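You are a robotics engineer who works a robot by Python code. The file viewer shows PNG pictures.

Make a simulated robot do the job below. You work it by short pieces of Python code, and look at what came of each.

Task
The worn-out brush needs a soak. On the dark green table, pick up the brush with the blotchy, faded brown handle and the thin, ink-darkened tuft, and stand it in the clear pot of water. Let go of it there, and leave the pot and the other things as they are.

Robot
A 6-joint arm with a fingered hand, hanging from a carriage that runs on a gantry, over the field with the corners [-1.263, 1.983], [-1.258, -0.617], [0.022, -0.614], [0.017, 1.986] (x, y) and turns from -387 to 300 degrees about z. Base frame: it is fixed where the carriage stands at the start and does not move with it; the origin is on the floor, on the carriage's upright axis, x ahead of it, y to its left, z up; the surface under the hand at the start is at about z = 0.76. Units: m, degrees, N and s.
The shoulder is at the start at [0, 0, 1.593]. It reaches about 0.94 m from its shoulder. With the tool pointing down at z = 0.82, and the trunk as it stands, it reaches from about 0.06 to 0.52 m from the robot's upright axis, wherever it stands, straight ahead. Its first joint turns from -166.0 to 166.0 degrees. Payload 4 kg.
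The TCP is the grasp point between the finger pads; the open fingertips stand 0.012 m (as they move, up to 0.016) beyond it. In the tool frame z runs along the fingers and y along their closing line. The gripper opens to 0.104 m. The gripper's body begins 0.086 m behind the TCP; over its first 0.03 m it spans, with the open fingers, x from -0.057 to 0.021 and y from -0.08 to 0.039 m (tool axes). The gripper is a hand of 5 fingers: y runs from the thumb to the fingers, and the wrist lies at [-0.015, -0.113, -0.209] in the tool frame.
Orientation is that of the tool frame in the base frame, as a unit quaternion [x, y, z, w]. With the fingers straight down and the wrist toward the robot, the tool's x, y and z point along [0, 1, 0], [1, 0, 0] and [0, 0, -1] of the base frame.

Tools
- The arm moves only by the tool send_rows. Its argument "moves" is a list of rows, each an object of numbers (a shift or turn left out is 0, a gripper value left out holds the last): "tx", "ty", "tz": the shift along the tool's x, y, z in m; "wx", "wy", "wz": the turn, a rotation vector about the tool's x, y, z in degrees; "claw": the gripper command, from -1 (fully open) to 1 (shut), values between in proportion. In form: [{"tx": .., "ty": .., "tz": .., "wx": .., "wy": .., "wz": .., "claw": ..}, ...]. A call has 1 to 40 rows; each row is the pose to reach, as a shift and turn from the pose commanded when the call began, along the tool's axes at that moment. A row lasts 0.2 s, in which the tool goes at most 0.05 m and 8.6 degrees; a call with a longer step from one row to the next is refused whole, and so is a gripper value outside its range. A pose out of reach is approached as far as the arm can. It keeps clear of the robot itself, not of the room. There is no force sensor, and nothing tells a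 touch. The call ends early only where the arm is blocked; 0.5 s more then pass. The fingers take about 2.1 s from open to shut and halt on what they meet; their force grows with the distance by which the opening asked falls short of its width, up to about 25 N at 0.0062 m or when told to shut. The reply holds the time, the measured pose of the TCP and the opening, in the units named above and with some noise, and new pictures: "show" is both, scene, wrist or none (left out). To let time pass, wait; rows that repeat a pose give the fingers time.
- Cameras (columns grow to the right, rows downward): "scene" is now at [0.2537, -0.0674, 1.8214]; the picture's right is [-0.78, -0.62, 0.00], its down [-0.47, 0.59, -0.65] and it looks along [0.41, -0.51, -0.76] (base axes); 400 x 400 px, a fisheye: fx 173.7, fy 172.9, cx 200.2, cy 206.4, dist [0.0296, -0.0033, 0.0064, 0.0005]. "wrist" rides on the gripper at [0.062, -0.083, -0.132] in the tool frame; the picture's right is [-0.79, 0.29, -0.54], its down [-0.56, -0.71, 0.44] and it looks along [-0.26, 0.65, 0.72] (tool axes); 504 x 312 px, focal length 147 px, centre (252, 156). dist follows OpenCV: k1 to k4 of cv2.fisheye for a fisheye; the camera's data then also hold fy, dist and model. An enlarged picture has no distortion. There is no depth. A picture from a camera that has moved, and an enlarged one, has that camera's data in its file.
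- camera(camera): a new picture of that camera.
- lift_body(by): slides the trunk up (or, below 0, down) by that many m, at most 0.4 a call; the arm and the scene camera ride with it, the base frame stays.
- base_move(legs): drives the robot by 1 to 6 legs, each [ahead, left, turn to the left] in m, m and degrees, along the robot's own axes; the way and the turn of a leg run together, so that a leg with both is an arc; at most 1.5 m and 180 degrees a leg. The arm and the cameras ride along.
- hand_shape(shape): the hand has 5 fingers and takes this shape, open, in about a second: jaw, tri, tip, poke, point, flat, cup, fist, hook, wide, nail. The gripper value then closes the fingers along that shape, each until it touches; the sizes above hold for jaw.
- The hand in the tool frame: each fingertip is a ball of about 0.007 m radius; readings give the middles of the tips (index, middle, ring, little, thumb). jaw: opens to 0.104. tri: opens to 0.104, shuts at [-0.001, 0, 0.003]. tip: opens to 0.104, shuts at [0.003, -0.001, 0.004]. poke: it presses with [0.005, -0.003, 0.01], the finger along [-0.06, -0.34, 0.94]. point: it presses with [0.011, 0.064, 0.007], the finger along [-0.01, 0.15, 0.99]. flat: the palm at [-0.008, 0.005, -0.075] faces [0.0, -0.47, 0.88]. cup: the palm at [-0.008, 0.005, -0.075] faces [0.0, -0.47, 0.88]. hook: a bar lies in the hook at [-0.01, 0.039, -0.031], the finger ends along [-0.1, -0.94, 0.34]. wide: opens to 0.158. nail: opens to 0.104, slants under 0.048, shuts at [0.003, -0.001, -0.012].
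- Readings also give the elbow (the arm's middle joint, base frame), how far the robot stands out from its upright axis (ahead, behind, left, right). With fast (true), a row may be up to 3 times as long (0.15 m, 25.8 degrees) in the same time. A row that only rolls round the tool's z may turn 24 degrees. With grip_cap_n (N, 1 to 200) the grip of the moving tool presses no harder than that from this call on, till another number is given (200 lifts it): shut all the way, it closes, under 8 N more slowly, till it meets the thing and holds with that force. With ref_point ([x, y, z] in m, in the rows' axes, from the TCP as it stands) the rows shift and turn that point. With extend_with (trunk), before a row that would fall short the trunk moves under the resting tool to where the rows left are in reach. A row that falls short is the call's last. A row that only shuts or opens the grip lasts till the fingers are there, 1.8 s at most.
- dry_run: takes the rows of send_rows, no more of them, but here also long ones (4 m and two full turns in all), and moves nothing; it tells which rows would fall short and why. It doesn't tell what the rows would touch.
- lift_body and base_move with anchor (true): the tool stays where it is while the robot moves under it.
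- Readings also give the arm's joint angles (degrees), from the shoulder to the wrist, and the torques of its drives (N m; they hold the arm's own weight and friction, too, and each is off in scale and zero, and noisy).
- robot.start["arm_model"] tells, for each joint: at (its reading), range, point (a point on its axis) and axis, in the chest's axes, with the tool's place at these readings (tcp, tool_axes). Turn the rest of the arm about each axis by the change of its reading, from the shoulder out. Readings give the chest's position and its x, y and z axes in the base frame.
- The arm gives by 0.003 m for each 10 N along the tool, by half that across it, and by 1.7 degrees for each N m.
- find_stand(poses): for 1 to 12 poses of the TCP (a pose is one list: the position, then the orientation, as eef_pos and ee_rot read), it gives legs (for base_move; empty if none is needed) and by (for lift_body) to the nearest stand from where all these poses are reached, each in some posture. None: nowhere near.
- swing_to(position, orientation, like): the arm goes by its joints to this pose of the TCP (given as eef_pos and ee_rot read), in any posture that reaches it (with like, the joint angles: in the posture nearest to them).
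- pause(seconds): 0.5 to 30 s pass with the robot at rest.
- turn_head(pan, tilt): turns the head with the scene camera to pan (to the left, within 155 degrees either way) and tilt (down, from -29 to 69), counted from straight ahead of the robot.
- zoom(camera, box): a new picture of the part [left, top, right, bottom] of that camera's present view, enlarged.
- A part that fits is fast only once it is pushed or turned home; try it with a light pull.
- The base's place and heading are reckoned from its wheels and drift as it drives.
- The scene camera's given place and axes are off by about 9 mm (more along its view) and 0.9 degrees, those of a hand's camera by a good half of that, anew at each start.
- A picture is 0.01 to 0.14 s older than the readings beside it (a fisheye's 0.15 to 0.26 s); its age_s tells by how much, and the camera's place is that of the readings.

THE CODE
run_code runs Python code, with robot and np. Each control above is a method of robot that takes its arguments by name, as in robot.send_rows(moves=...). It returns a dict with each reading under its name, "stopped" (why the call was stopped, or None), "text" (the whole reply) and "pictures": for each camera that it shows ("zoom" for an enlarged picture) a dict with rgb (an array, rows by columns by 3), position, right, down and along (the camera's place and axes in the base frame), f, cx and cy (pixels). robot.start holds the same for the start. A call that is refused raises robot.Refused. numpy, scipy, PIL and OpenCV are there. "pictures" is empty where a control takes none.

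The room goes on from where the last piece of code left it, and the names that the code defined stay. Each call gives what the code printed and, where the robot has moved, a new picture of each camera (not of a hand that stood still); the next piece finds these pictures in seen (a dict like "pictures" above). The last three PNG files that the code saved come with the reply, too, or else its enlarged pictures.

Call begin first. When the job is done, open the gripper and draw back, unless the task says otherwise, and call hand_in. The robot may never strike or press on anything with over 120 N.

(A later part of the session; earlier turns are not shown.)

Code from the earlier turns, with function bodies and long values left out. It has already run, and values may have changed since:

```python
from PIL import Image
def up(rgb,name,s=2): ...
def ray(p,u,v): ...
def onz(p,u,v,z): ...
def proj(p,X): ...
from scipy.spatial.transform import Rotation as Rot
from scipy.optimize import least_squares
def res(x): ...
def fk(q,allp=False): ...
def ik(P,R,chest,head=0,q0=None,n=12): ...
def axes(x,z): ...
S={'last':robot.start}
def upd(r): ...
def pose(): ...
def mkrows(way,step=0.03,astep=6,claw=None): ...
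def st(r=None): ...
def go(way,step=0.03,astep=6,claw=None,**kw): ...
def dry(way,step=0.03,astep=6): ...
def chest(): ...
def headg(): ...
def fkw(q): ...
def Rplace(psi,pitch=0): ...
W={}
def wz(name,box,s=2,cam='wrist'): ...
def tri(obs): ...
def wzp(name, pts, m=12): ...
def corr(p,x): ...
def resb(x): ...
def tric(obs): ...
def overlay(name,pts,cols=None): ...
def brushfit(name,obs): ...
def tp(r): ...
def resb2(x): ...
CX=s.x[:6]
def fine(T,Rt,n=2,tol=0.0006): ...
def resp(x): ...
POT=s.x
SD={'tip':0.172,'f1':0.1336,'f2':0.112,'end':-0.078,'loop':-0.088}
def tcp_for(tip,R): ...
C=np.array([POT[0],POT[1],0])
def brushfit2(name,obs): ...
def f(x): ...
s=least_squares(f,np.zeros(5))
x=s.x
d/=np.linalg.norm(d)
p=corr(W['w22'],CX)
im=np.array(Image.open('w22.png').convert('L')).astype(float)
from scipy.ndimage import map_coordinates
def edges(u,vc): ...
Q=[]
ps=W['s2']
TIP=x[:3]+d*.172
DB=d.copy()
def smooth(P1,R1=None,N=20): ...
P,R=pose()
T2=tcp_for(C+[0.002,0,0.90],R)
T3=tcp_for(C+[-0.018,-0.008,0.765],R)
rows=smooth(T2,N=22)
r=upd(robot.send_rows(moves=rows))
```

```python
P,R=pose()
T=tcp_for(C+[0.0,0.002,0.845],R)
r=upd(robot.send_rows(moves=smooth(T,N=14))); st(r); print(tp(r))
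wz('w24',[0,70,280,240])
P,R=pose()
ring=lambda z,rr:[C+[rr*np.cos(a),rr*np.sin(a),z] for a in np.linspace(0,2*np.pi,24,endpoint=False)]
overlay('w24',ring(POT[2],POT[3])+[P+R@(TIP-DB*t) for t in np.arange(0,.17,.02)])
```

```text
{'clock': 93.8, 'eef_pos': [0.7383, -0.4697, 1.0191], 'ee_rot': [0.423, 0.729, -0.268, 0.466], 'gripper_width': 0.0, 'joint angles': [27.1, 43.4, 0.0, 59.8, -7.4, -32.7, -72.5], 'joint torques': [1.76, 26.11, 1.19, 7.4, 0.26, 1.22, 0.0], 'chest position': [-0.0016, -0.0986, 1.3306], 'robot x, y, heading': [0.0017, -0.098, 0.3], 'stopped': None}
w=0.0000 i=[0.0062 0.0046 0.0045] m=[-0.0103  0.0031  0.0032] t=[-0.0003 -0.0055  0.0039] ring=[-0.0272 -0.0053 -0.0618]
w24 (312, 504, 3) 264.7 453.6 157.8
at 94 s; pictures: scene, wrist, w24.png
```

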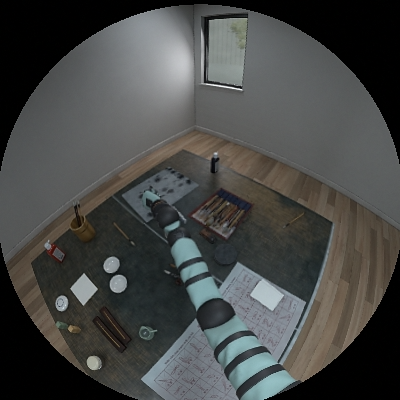

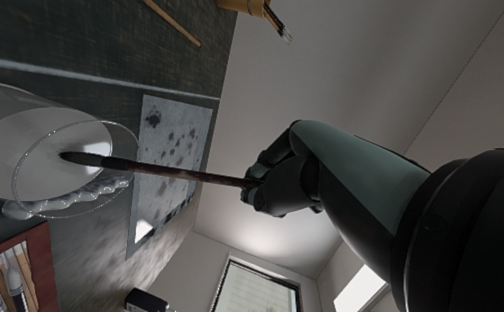

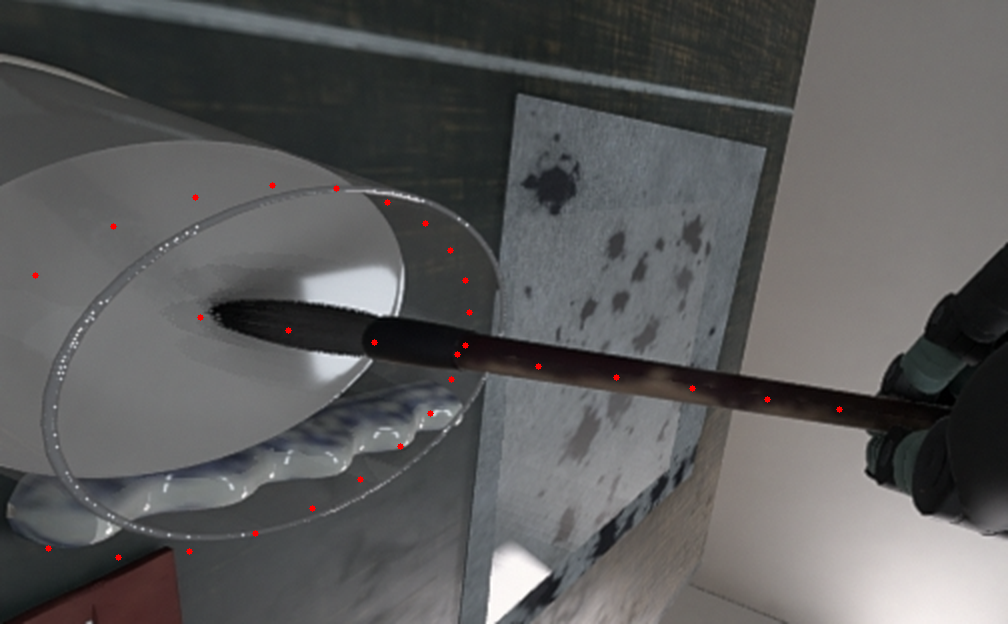

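```python
rimo2={'w24':[(48,420),(95,308),(190,231),(350,188),(440,205),(500,285),(455,422),(350,497),(210,538),(100,510)],
       'w23':[(0,107),(120,107),(250,147),(327,255),(315,305),(200,403),(30,449)],
       'w22':[(158,125),(190,58),(265,30),(330,65),(347,125),(310,190),(235,213),(175,180)]}
wato2={'w24':[(190,141),(330,172),(403,280),(360,373),(250,437),(60,476),(20,175)],'w23':[(226,235),(200,297),(170,130),(60,372)],'w22':[(80,105),(190,6),(286,105),(190,186)]}
def resp2(x):
    out=[]
    for obs,z,rad in ((rimo2,x[2],x[3]),(wato2,x[4],x[3]-0.001)):
        for n,l in obs.items():
            p=corr(W[n],CX)
            for u,v in l:
                Q=onz(p,u/2,v/2,z); out.append(np.hypot(*(Q[:2]-x[:2]))-rad)
    return np.array(out)
s=least_squares(resp2,[.69,-.47,.88,.045,.84]); print(s.x,np.abs(s.fun).max(),s.fun.round(4))
POT2=s.x
p=corr(W['w24'],CX); P,R=p['pose']
o,dd=ray(p,208/2,313/2); print(o,dd,[o+dd*t for t in (.2,.22,.24)], P+R@TIP)
```

```text
[ 0.6999 -0.4793  0.8752  0.0458  0.836 ] 0.0024732809520049692 [-0.0001 -0.0002 -0.0002 -0.0002  0.0005 -0.0003  0.001  -0.001   0.0002
 -0.0002  0.0005 -0.0003 -0.0007 -0.0002 -0.0004 -0.0013  0.0009  0.0002
  0.0003 -0.0004 -0.0016  0.0005  0.0013  0.0005 -0.      0.0002  0.0005
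  0.0009  0.0008 -0.0025  0.0005  0.0004 -0.0006  0.0001 -0.0001 -0.0005
 -0.      0.0001  0.001   0.0005]
[ 0.5986 -0.3808  1.0204] [ 0.4281 -0.4257 -0.7972] [array([ 0.6842, -0.4659,  0.8609]), array([ 0.6928, -0.4744,  0.845 ]), array([ 0.7013, -0.483 ,  0.829 ])] [ 0.6915 -0.4753  0.8449]
at 94 s; pictures: none, as the robot has not moved
```

```python
C=np.array([POT2[0],POT2[1],0])
P,R=pose()
T=tcp_for(C+[-0.006,0.0,0.80],R)
r=upd(robot.send_rows(moves=smooth(T,N=14))); st(r); print(tp(r))
wz('w25',[0,80,280,250])
P,R=pose()
overlay('w25',ring(POT2[2],POT2[3])+[P+R@(TIP-DB*t) for t in np.arange(0,.17,.02)])
```

```text
{'clock': 96.9, 'eef_pos': [0.7374, -0.472, 0.9741], 'ee_rot': [0.423, 0.729, -0.268, 0.466], 'gripper_width': 0.0, 'joint angles': [27.3, 43.4, 0.0, 52.0, -7.1, -24.9, -73.6], 'joint torques': [1.79, 26.68, 1.03, 7.39, 0.16, 1.19, -0.01], 'chest position': [-0.0016, -0.0986, 1.3306], 'robot x, y, heading': [0.0017, -0.098, 0.3], 'stopped': None}
w=0.0000 i=[0.0062 0.0046 0.0045] m=[-0.0103  0.0031  0.0032] t=[-0.0003 -0.0055  0.0039] ring=[-0.0272 -0.0053 -0.0618]
w25 (312, 504, 3) 264.7 453.6 139.8
at 97 s; pictures: scene, wrist, w25.png
```

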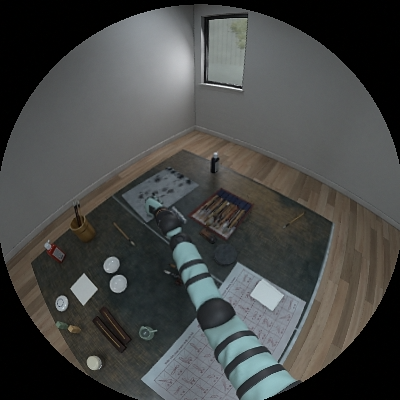

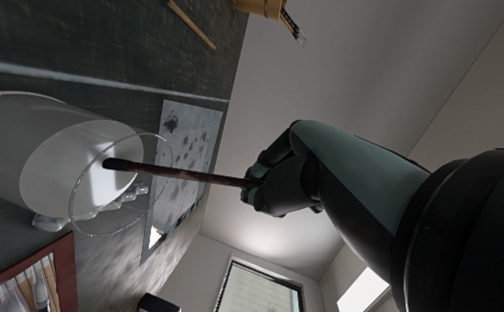

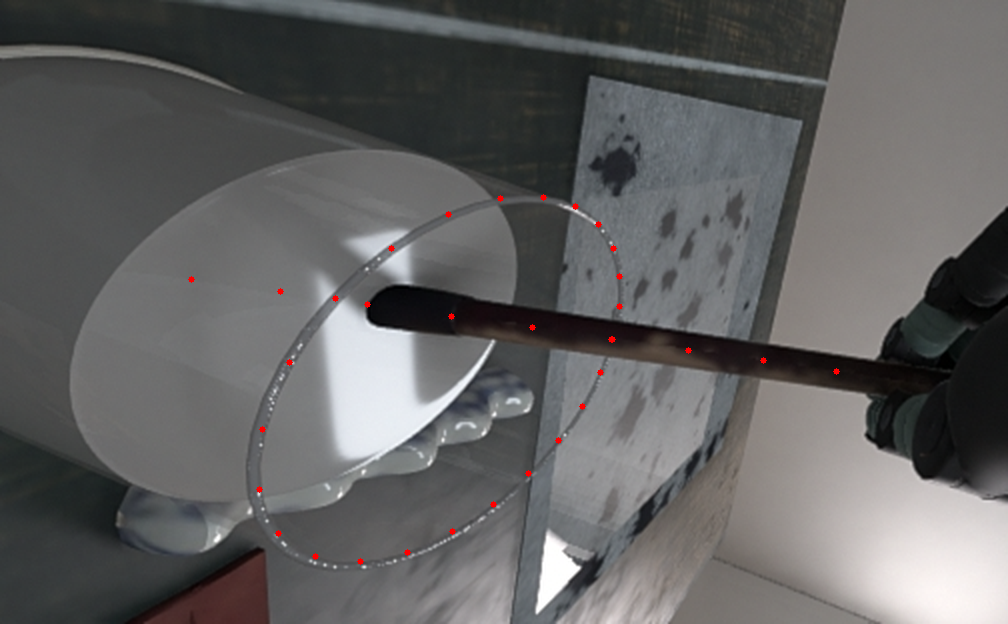

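```python
p=corr(W['w25'],CX); P,R=p['pose']
Qw=onz(p,388/2,306/2,POT2[4]); print('waterline',Qw,'rel',Qw-C,'tool',R.T@(Qw-P),'pred',P+R@(TIP-DB*0.044))
g=TIP-DB*0.165; print(g)
DB2=R.T@(Qw-P)-g; L=np.linalg.norm(DB2); DB2/=L; print(DB2,L,R@DB2)
o,dt=ray(corr(W['w24'],CX),208/2,313/2); P4,R4=W['w24']['pose']; o=R4.T@(o-P4); dt=R4.T@dt
A=np.c_[DB2,-dt]; t=np.linalg.lstsq(A,o-g,rcond=None)[0]; TIP2=g+DB2*t[0]; print('tip',TIP2,t,P+R@TIP2)
lean=np.radians(25); hd=np.radians(-25); hh=np.array([np.cos(hd),np.sin(hd),0])
dn=-np.sin(lean)*hh+[0,0,-np.cos(lean)]
dw=R@DB2; ax=np.cross(dw,dn); ang=np.arcsin(np.linalg.norm(ax)); RF=Rot.from_rotvec(ax/np.linalg.norm(ax)*ang).as_matrix()@R
tipF=C-0.025*hh+[0,0,0.772]
TF=tipF-RF@TIP2; print(np.degrees(ang),TF,RF)
tip0=P+R@TIP2
N=24; way=[]
for k in range(1,N+1):
    s_=0.5-0.5*np.cos(np.pi*k/N); Rk=Rot.from_rotvec(ax/np.linalg.norm(ax)*ang*s_).as_matrix()@R; tk=tip0+(tipF-tip0)*s_
    way.append((tk-Rk@TIP2,Rk))
    if k%6==0:
        dk=Rk@DB2; cr=tk+dk*(POT2[2]-tk[2])/dk[2]; print(k,'tip',tk-C,'rim crossing',cr-C)
rows=mkrows(way,0.04,7); print(robot.dry_run(moves=rows)['text'])
print(ik(TF,RF,chest(),headg(),q0=S['last']['joint angles']))
```

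```text
waterline [ 0.706  -0.4778  0.836 ] rel [0.006  0.0014 0.836 ] tool [ 0.1296 -0.0306  0.0486] pred [ 0.7001 -0.4733  0.8426]
[ 0.0189 -0.0044 -0.0075]
[ 0.8728 -0.2064  0.4423] 0.1268204313660954 [-0.1596 -0.1298 -0.9786]
tip [ 0.1727 -0.0408  0.0704] [0.1762 0.2357] [ 0.6981 -0.4842  0.7877]
22.351908064883883 [ 0.7575 -0.515   0.939 ] [[-0.3574  0.8976  0.2581]
 [ 0.6323  0.4359 -0.6404]
 [-0.6874 -0.0657 -0.7233]]
6 tip [-0.0049 -0.0027  0.7854] rim crossing [0.013  0.0051 0.8752]
12 tip [-0.0123  0.0028  0.7798] rim crossing [0.0152 0.0003 0.8752]
18 tip [-0.0196  0.0083  0.7743] rim crossing [ 0.0189 -0.0063  0.8752]
24 tip [-0.0227  0.0106  0.772 ] rim crossing [ 0.0209 -0.0098  0.8752]
would fall short: row 16, 17, 18, 19, 20, 21, 22, 23, 24 (row 16: the arm is stretched; short by 0.006 m and 2.0 degrees; the last pose is in reach with the trunk moved by -0.15 m; with extend_with the robot looks for a place from which the rows are in reach)
fingertips at the last pose, as now bent (base frame): [[0.763, -0.512, 0.931], [0.766, -0.522, 0.943], [0.748, -0.495, 1.003], [0.75, -0.502, 1.018], [0.755, -0.52, 0.937]]
[]
at 97 s; pictures: scene, wrist
```

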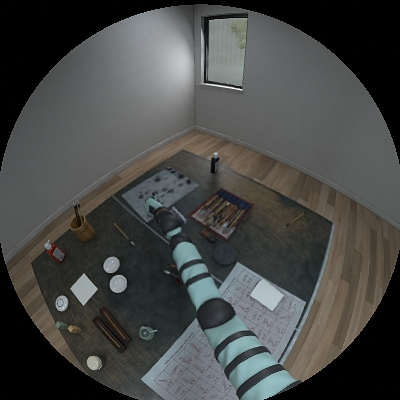

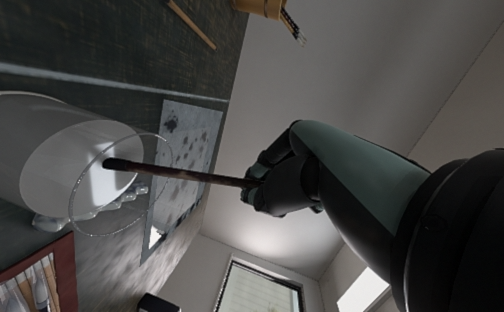

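```python
def final(lean,hd,yaw=0,off=0.025,z=0.772):
    lean=np.radians(lean); hd=np.radians(hd); hh=np.array([np.cos(hd),np.sin(hd),0])
    dn=-np.sin(lean)*hh+[0,0,-np.cos(lean)]
    R_=Rot.from_euler('z',yaw,degrees=True).as_matrix()@R
    dw=R_@DB2; ax=np.cross(dw,dn); ang=np.arcsin(np.linalg.norm(ax)); RF=Rot.from_rotvec(ax/np.linalg.norm(ax)*ang).as_matrix()@R_
    tipF=C-off*hh+[0,0,z]; return tipF,tipF-RF@TIP2,RF
for lean,hd,yaw in ((25,-25,0),(22,-10,0),(20,-10,0),(22,0,0),(22,-10,-10),(22,-10,10)):
    tipF,TF,RF=final(lean,hd,yaw)
    for cz in (1.33,1.28,1.23):
        ch=chest().copy(); ch[2]=cz
        s_=ik(TF,RF,ch,headg(),q0=S['last']['joint angles'])
        print(lean,hd,yaw,cz,TF,[(q.round(0),(fk(q,True)[2][3]+ch).round(2)) for q in s_])
```

```text
25 -25 0 1.33 [ 0.7575 -0.515   0.939 ] []
25 -25 0 1.28 [ 0.7575 -0.515   0.939 ] []
25 -25 0 1.23 [ 0.7575 -0.515   0.939 ] []
22 -10 0 1.33 [ 0.7533 -0.4999  0.9445] []
22 -10 0 1.28 [ 0.7533 -0.4999  0.9445] [(array([ 29.,  63.,   0.,  26.,  -8., -34., -68.]), array([ 0.31, -0.27,  1.15]))]
22 -10 0 1.23 [ 0.7533 -0.4999  0.9445] [(array([ 29.,  62.,   0.,  36.,  -9., -44., -66.]), array([ 0.31, -0.27,  1.09]))]
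20 -10 0 1.33 [ 0.7474 -0.4988  0.9472] [(array([ 29.,  65.,   0.,  12.,  -8., -20., -69.]), array([ 0.31, -0.27,  1.21]))]
20 -10 0 1.28 [ 0.7474 -0.4988  0.9472] [(array([ 29.,  58.,   0.,  35.,  -9., -37., -67.]), array([ 0.29, -0.26,  1.11]))]
20 -10 0 1.23 [ 0.7474 -0.4988  0.9472] [(array([ 29.,  59.,   0.,  43., -10., -45., -65.]), array([ 0.3 , -0.27,  1.07]))]
22 0 0 1.33 [ 0.7542 -0.4919  0.9452] []
22 0 0 1.28 [ 0.7542 -0.4919  0.9452] [(array([ 27.,  60.,   0.,  32.,  -5., -36., -72.]), array([ 0.3 , -0.26,  1.12]))]
22 0 0 1.23 [ 0.7542 -0.4919  0.9452] [(array([ 27.,  60.,   0.,  41.,  -6., -45., -71.]), array([ 0.3 , -0.26,  1.07]))]
22 -10 -10 1.33 [ 0.7512 -0.5012  0.9452] []
22 -10 -10 1.28 [ 0.7512 -0.5012  0.9452] [(array([ 24.,  64.,   0.,  23.,   8., -31., -72.]), array([ 0.32, -0.24,  1.15]))]
22 -10 -10 1.23 [ 0.7512 -0.5012  0.9452] [(array([ 24.,  63.,   0.,  35.,  10., -42., -74.]), array([ 0.32, -0.24,  1.09]))]
22 -10 10 1.33 [ 0.7552 -0.4982  0.9438] []
22 -10 10 1.28 [ 0.7552 -0.4982  0.9438] []
22 -10 10 1.23 [ 0.7552 -0.4982  0.9438] [(array([ 34.,  69.,   0.,  24., -25., -37., -62.]), array([ 0.3 , -0.3 ,  1.13]))]
at 97 s; pictures: none, as the robot has not moved
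```

```python
r=upd(robot.lift_body(by=-0.06,anchor=True)); st(r)
P,R=pose()
tipF,TF,RF=final(20,-10,0,off=0.024,z=0.770)
tip0=P+R@TIP2; rv=Rot.from_matrix(RF@R.T).as_rotvec()
N=20; way=[]
for k in range(1,N+1):
    s_=0.5-0.5*np.cos(np.pi*k/N); Rk=Rot.from_rotvec(rv*s_).as_matrix()@R; tk=tip0+(tipF-tip0)*s_
    way.append((tk-Rk@TIP2,Rk))
rows=mkrows(way,0.04,7); txt=robot.dry_run(moves=rows)['text']; print(txt)
if txt.startswith('every row'):
    r=upd(robot.send_rows(moves=rows)); st(r); print(tp(r))
wz('w26',[0,80,280,250])
P,R=pose()
overlay('w26',ring(POT2[2],POT2[3])+[P+R@(TIP2-DB2*t) for t in np.arange(0,.17,.02)])
```

```text
{'clock': 98.4, 'eef_pos': [0.7378, -0.4721, 0.9755], 'ee_rot': [0.423, 0.729, -0.268, 0.466], 'gripper_width': 0.0, 'joint angles': [27.5, 44.4, 0.0, 60.9, -8.0, -34.8, -72.1], 'joint torques': [1.67, 26.12, 1.22, 7.24, 0.31, 1.18, -0.08], 'chest position': [0.0004, -0.0994, 1.2719], 'robot x, y, heading': [0.0017, -0.098, 0.3], 'stopped': None}
every row is in reach
fingertips at the last pose, as now bent (base frame): [[0.753, -0.496, 0.937], [0.756, -0.505, 0.95], [0.733, -0.472, 1.005], [0.735, -0.477, 1.021], [0.745, -0.504, 0.943]]
{'clock': 102.7, 'eef_pos': [0.7485, -0.5011, 0.945], 'ee_rot': [0.456, 0.779, -0.254, 0.349], 'gripper_width': 0.0, 'joint angles': [29.2, 58.4, 0.0, 36.6, -9.0, -38.1, -66.8], 'joint torques': [1.94, 29.78, 1.03, 7.63, 0.07, 1.04, -0.02], 'chest position': [0.0003, -0.0994, 1.2719], 'robot x, y, heading': [0.0017, -0.098, 0.3], 'stopped': None}
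w=0.0000 i=[0.0062 0.0046 0.0045] m=[-0.0103  0.0031  0.0032] t=[-0.0003 -0.0055  0.0039] ring=[-0.0272 -0.0053 -0.0618]
w26 (312, 504, 3) 264.7 453.6 139.8
at 103 s; pictures: scene, wrist, w26.png
```

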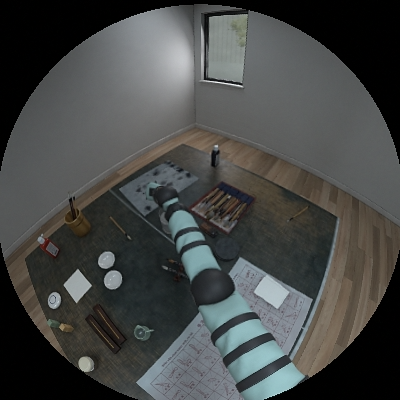

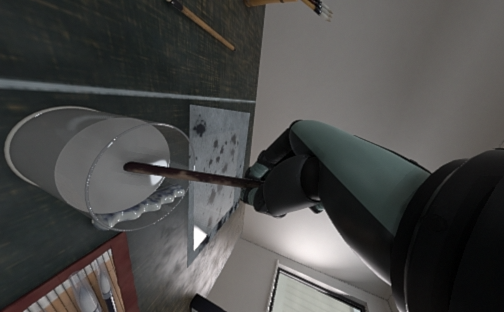

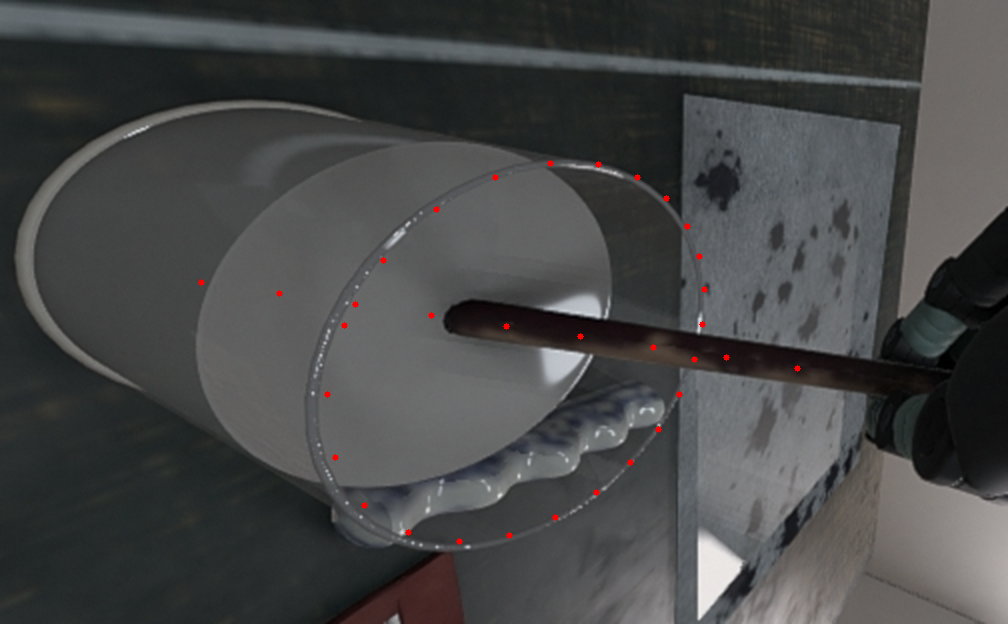

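```python
for c in (0.85,0.7,0.5,0.2,-0.2,-0.7):
    r=upd(robot.send_rows(moves=[{'claw':c}]*2)); print(c,tp(r))
    if c in (0.5,): wz('w27',[0,80,320,270])
r=upd(robot.pause(seconds=1.5)); st(r)
wz('w28',[0,80,320,270])
```

```text
0.85 w=0.0081 i=[0.0064 0.011  0.0036] m=[-0.0107  0.0114  0.0036] t=[ 0.     -0.0106  0.0026] ring=[-0.0263 -0.0068 -0.0569]
0.7 w=0.0161 i=[0.007  0.015  0.0041] m=[-0.0096  0.0152  0.0038] t=[-0.0002 -0.016   0.0029] ring=[-0.0263 -0.0068 -0.0569]
0.5 w=0.0265 i=[0.0069 0.0202 0.0034] m=[-0.0101  0.0202  0.0038] t=[ 0.     -0.0199  0.0025] ring=[-0.0263 -0.0068 -0.0569]
w27 (312, 504, 3) 231.6 396.9 126.1
0.2 w=0.0414 i=[0.0079 0.0277 0.004 ] m=[-0.0103  0.0282  0.0035] t=[-0.0011 -0.0282  0.0023] ring=[-0.0263 -0.0068 -0.0569]
-0.2 w=0.0605 i=[0.0093 0.0377 0.0042] m=[-0.0103  0.0382  0.0042] t=[ 0.0003 -0.0399  0.0031] ring=[-0.0263 -0.0068 -0.0569]
-0.7 w=0.0872 i=[0.0093 0.0505 0.0044] m=[-0.0099  0.0511  0.0042] t=[-0.0005 -0.0533  0.0034] ring=[-0.0263 -0.0068 -0.0569]
{'clock': 110.8, 'eef_pos': [0.7487, -0.5011, 0.9454], 'ee_rot': [0.456, 0.779, -0.253, 0.349], 'gripper_width': 0.0872, 'joint angles': [29.2, 58.4, 0.0, 36.6, -9.0, -38.1, -66.8], 'joint torques': [1.56, 29.5, 0.98, 7.35, 0.17, 0.99, -0.02], 'chest position': [0.0004, -0.0993, 1.2719], 'robot x, y, heading': [0.0017, -0.098, 0.3], 'stopped': None}
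w28 (312, 504, 3) 231.6 396.9 126.1
at 111 s; pictures: scene, wrist, w27.png, w28.png
```

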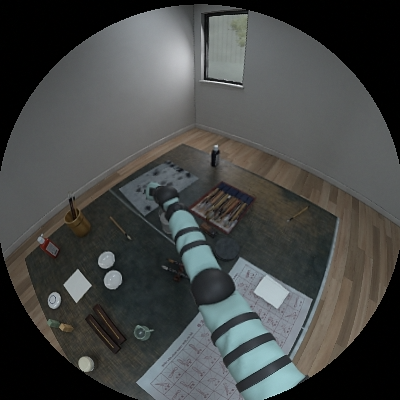

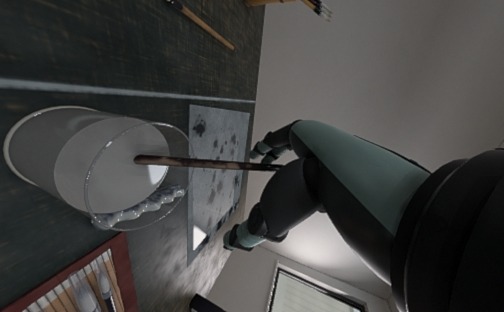

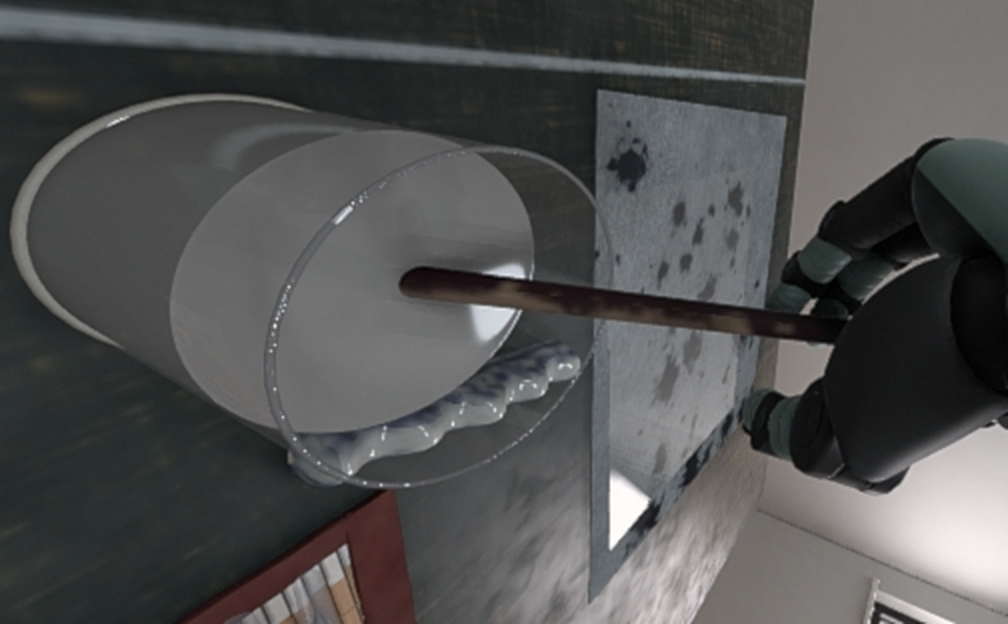

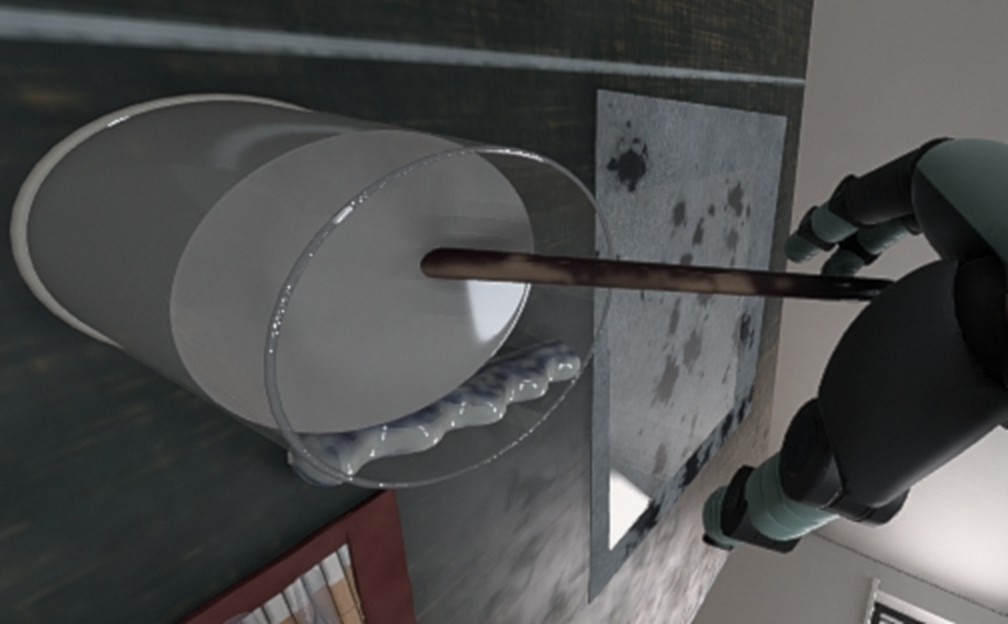

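```python
r=upd(robot.send_rows(moves=[{'claw':-1}]*2)); r=upd(robot.pause(seconds=1)); print(tp(r))
wz('w29',[0,80,320,270])
p=corr(W['w28'],CX); P,R=p['pose']
Qw=onz(p,436/2,263/2,POT2[4]); Qr=onz(p,596/2,274/2,POT2[2]); print(Qw-C,Qr-C,np.hypot(*(Qr-C)[:2]))
du=(Qr-Qw)/np.linalg.norm(Qr-Qw); print(du,np.degrees(np.arccos(du[2])),'foot',Qw+du*(0.764-Qw[2])/du[2]-C)
for t in (0.1,0.12,0.14,0.16): print(R.T@(Qw+du*t-P),proj(p,Qw+du*t)*2)
```

```text
w=0.0980 i=[0.0112 0.0581 0.0031] m=[-0.0093  0.058   0.004 ] t=[ 0.     -0.0593  0.0009] ring=[-0.0263 -0.0068 -0.0569]
w29 (312, 504, 3) 231.6 396.9 126.1
[0.0085 0.0029 0.836 ] [ 0.0362 -0.0016  0.8752] 0.036219639057763056
[ 0.5745 -0.0928  0.8132] 35.58552269832472 foot [-0.0423  0.0111  0.764 ]
[0.0241 0.0245 0.012 ] [740.1703 283.8628]
[0.0066 0.0326 0.0067] [789.3933 287.248 ]
[-0.0109  0.0407  0.0014] [835.5813 290.4246]
[-0.0284  0.0488 -0.0039] [879.0065 293.4112]
at 118 s; pictures: scene, wrist, w29.png
```

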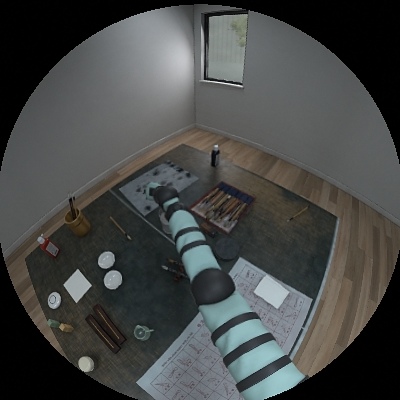

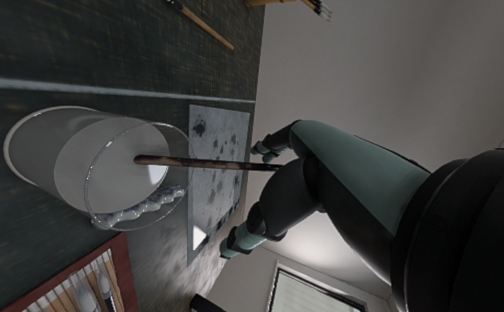

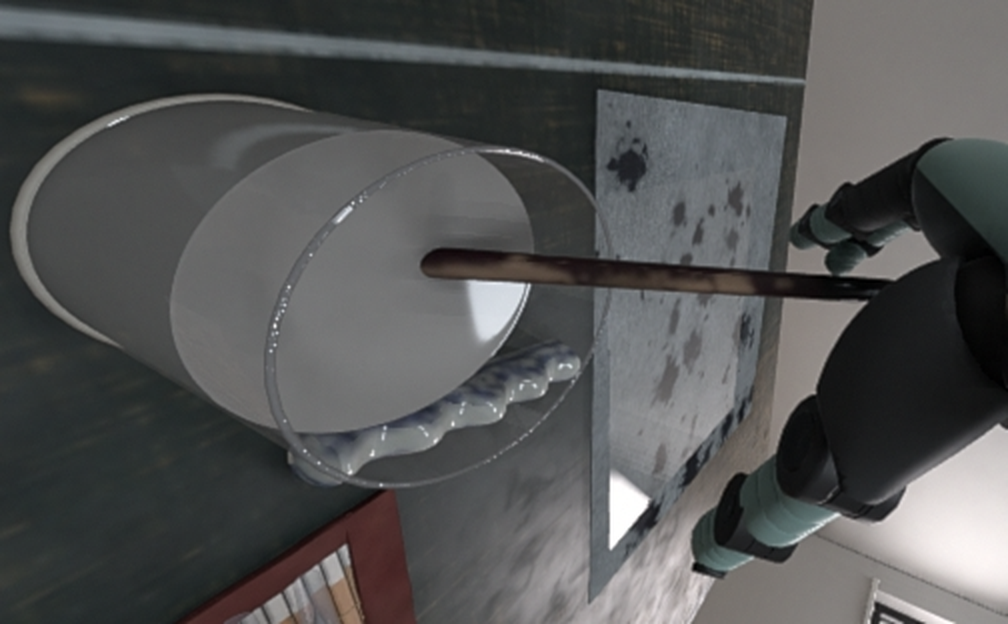

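```python
P,R=pose()
way=[(P+R@[0,0.008,-0.01],R),(P+R@[0,0.01,-0.05],R),(P+R@[0,0.01,-0.12],R)]
print(way[-1][0])
rows=mkrows(way,0.008); txt=robot.dry_run(moves=rows)['text']; print(txt)
if txt.startswith('every row'):
    r=upd(robot.send_rows(moves=rows)); st(r)
wz('w30',[0,60,320,270])
```

```text
[ 0.72   -0.4111  1.0201]
every row is in reach
fingertips at the last pose, as now bent (base frame): [[0.769, -0.379, 1.004], [0.777, -0.39, 1.02], [0.705, -0.386, 1.075], [0.706, -0.392, 1.091], [0.668, -0.437, 1.023]]
{'clock': 123.7, 'eef_pos': [0.718, -0.4109, 1.0198], 'ee_rot': [0.456, 0.779, -0.253, 0.349], 'gripper_width': 0.098, 'joint angles': [22.2, 46.9, 0.0, 73.4, -2.8, -63.3, -66.0], 'joint torques': [1.52, 26.38, 1.13, 6.49, 0.3, 0.96, -0.04], 'chest position': [0.0004, -0.0994, 1.2719], 'robot x, y, heading': [0.0017, -0.098, 0.3], 'stopped': None}
w30 (312, 504, 3) 218.5 374.4 142.6
at 124 s; pictures: scene, wrist, w30.png
```

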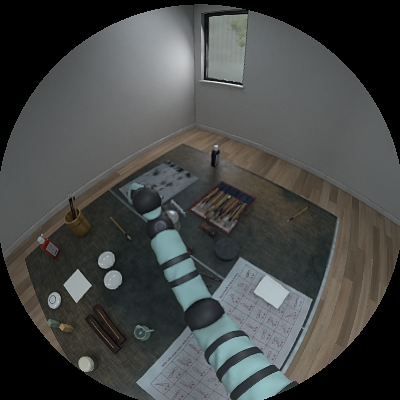

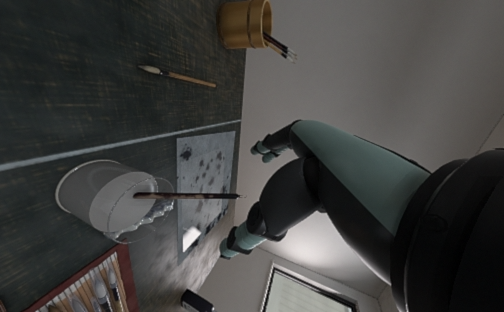

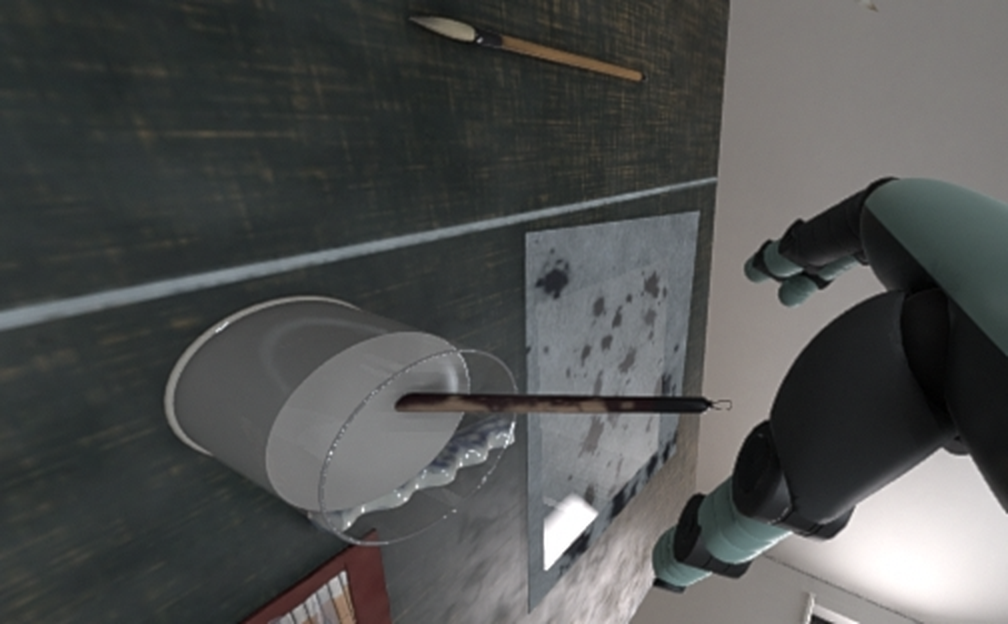

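```python
r=upd(robot.lift_body(by=0.25)); st(r)
q0=np.array(r['joint angles']); q1=q0.copy(); q1[0]=-20; q1[1]=30
way=[fkw(q0+(q1-q0)*k/20) for k in range(1,21)]; print(way[-1][0], min(w[0][2] for w in way))
rows=mkrows(way,0.045,7); txt=robot.dry_run(moves=rows)['text']; print(txt)
if txt.startswith('every row'):
    r=upd(robot.send_rows(moves=rows)); st(r)
r=upd(robot.pause(seconds=4))
wz('f1',[150,205,215,270],cam='scene')
wz('f2',[125,165,275,315],cam='scene')
```

```text
{'clock': 129.7, 'eef_pos': [0.7177, -0.4118, 1.2694], 'ee_rot': [0.456, 0.779, -0.253, 0.349], 'gripper_width': 0.098, 'joint angles': [22.3, 47.2, 0.0, 73.4, -2.9, -63.7, -66.0], 'joint torques': [1.63, 27.05, 1.12, 6.96, 0.14, 0.9, 0.01], 'chest position': [-0.0001, -0.1, 1.5161], 'robot x, y, heading': [0.0017, -0.098, 0.3], 'stopped': None}
[0.6385 0.1169 1.0493] 1.0492511090170102
every row is in reach
fingertips at the last pose, as now bent (base frame): [[0.648, 0.172, 1.026], [0.666, 0.17, 1.037], [0.628, 0.132, 1.11], [0.637, 0.13, 1.124], [0.622, 0.064, 1.064]]
{'clock': 134.5, 'eef_pos': [0.6386, 0.1162, 1.0496], 'ee_rot': [0.102, 0.933, -0.174, 0.298], 'gripper_width': 0.098, 'joint angles': [-20.0, 29.8, 0.0, 73.8, -3.2, -63.6, -66.2], 'joint torques': [1.57, 22.57, 1.11, 6.82, 0.12, 0.77, 0.02], 'chest position': [-0.0, -0.1, 1.5162], 'robot x, y, heading': [0.0017, -0.0981, 0.3], 'stopped': None}
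f1 (400, 400, 3) 994.8 309.5 7.8
f2 (400, 400, 3) 379.4 200.4 103.3
at 140 s; pictures: scene, wrist, f1.png, f2.png
```

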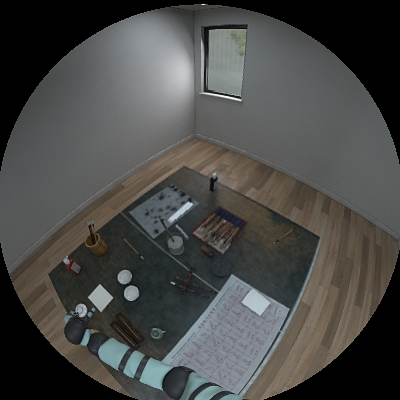

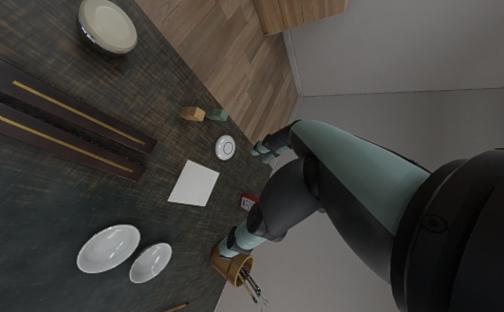

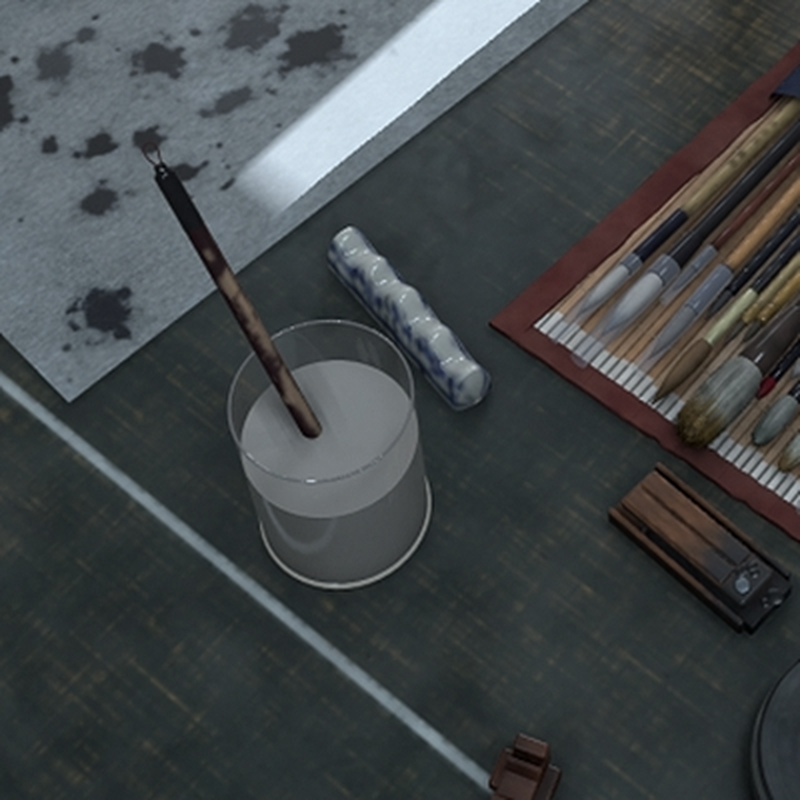

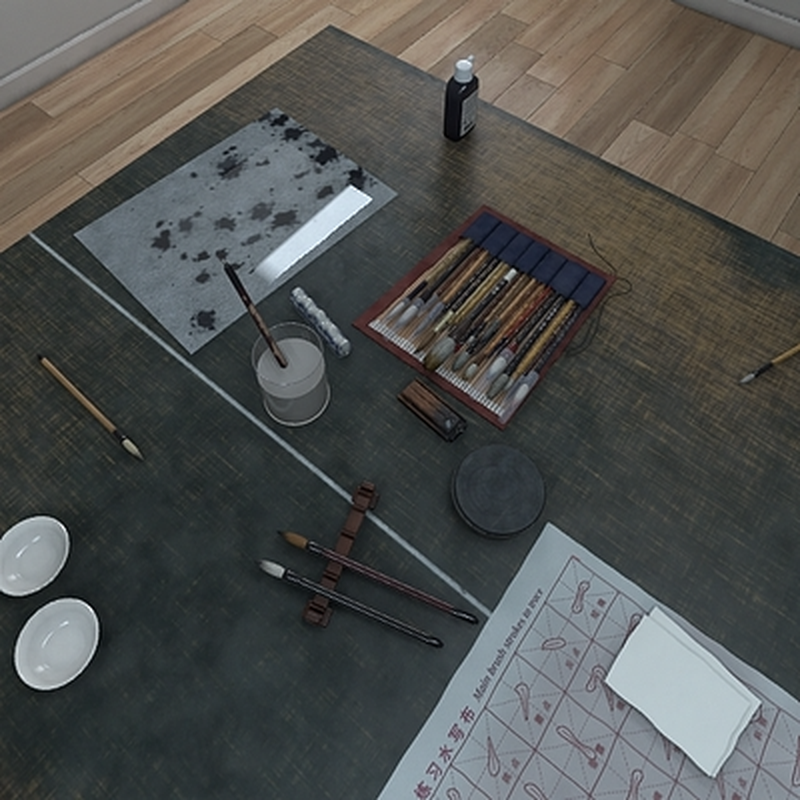

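Request:
hand_in()

```text
Handed in.
```

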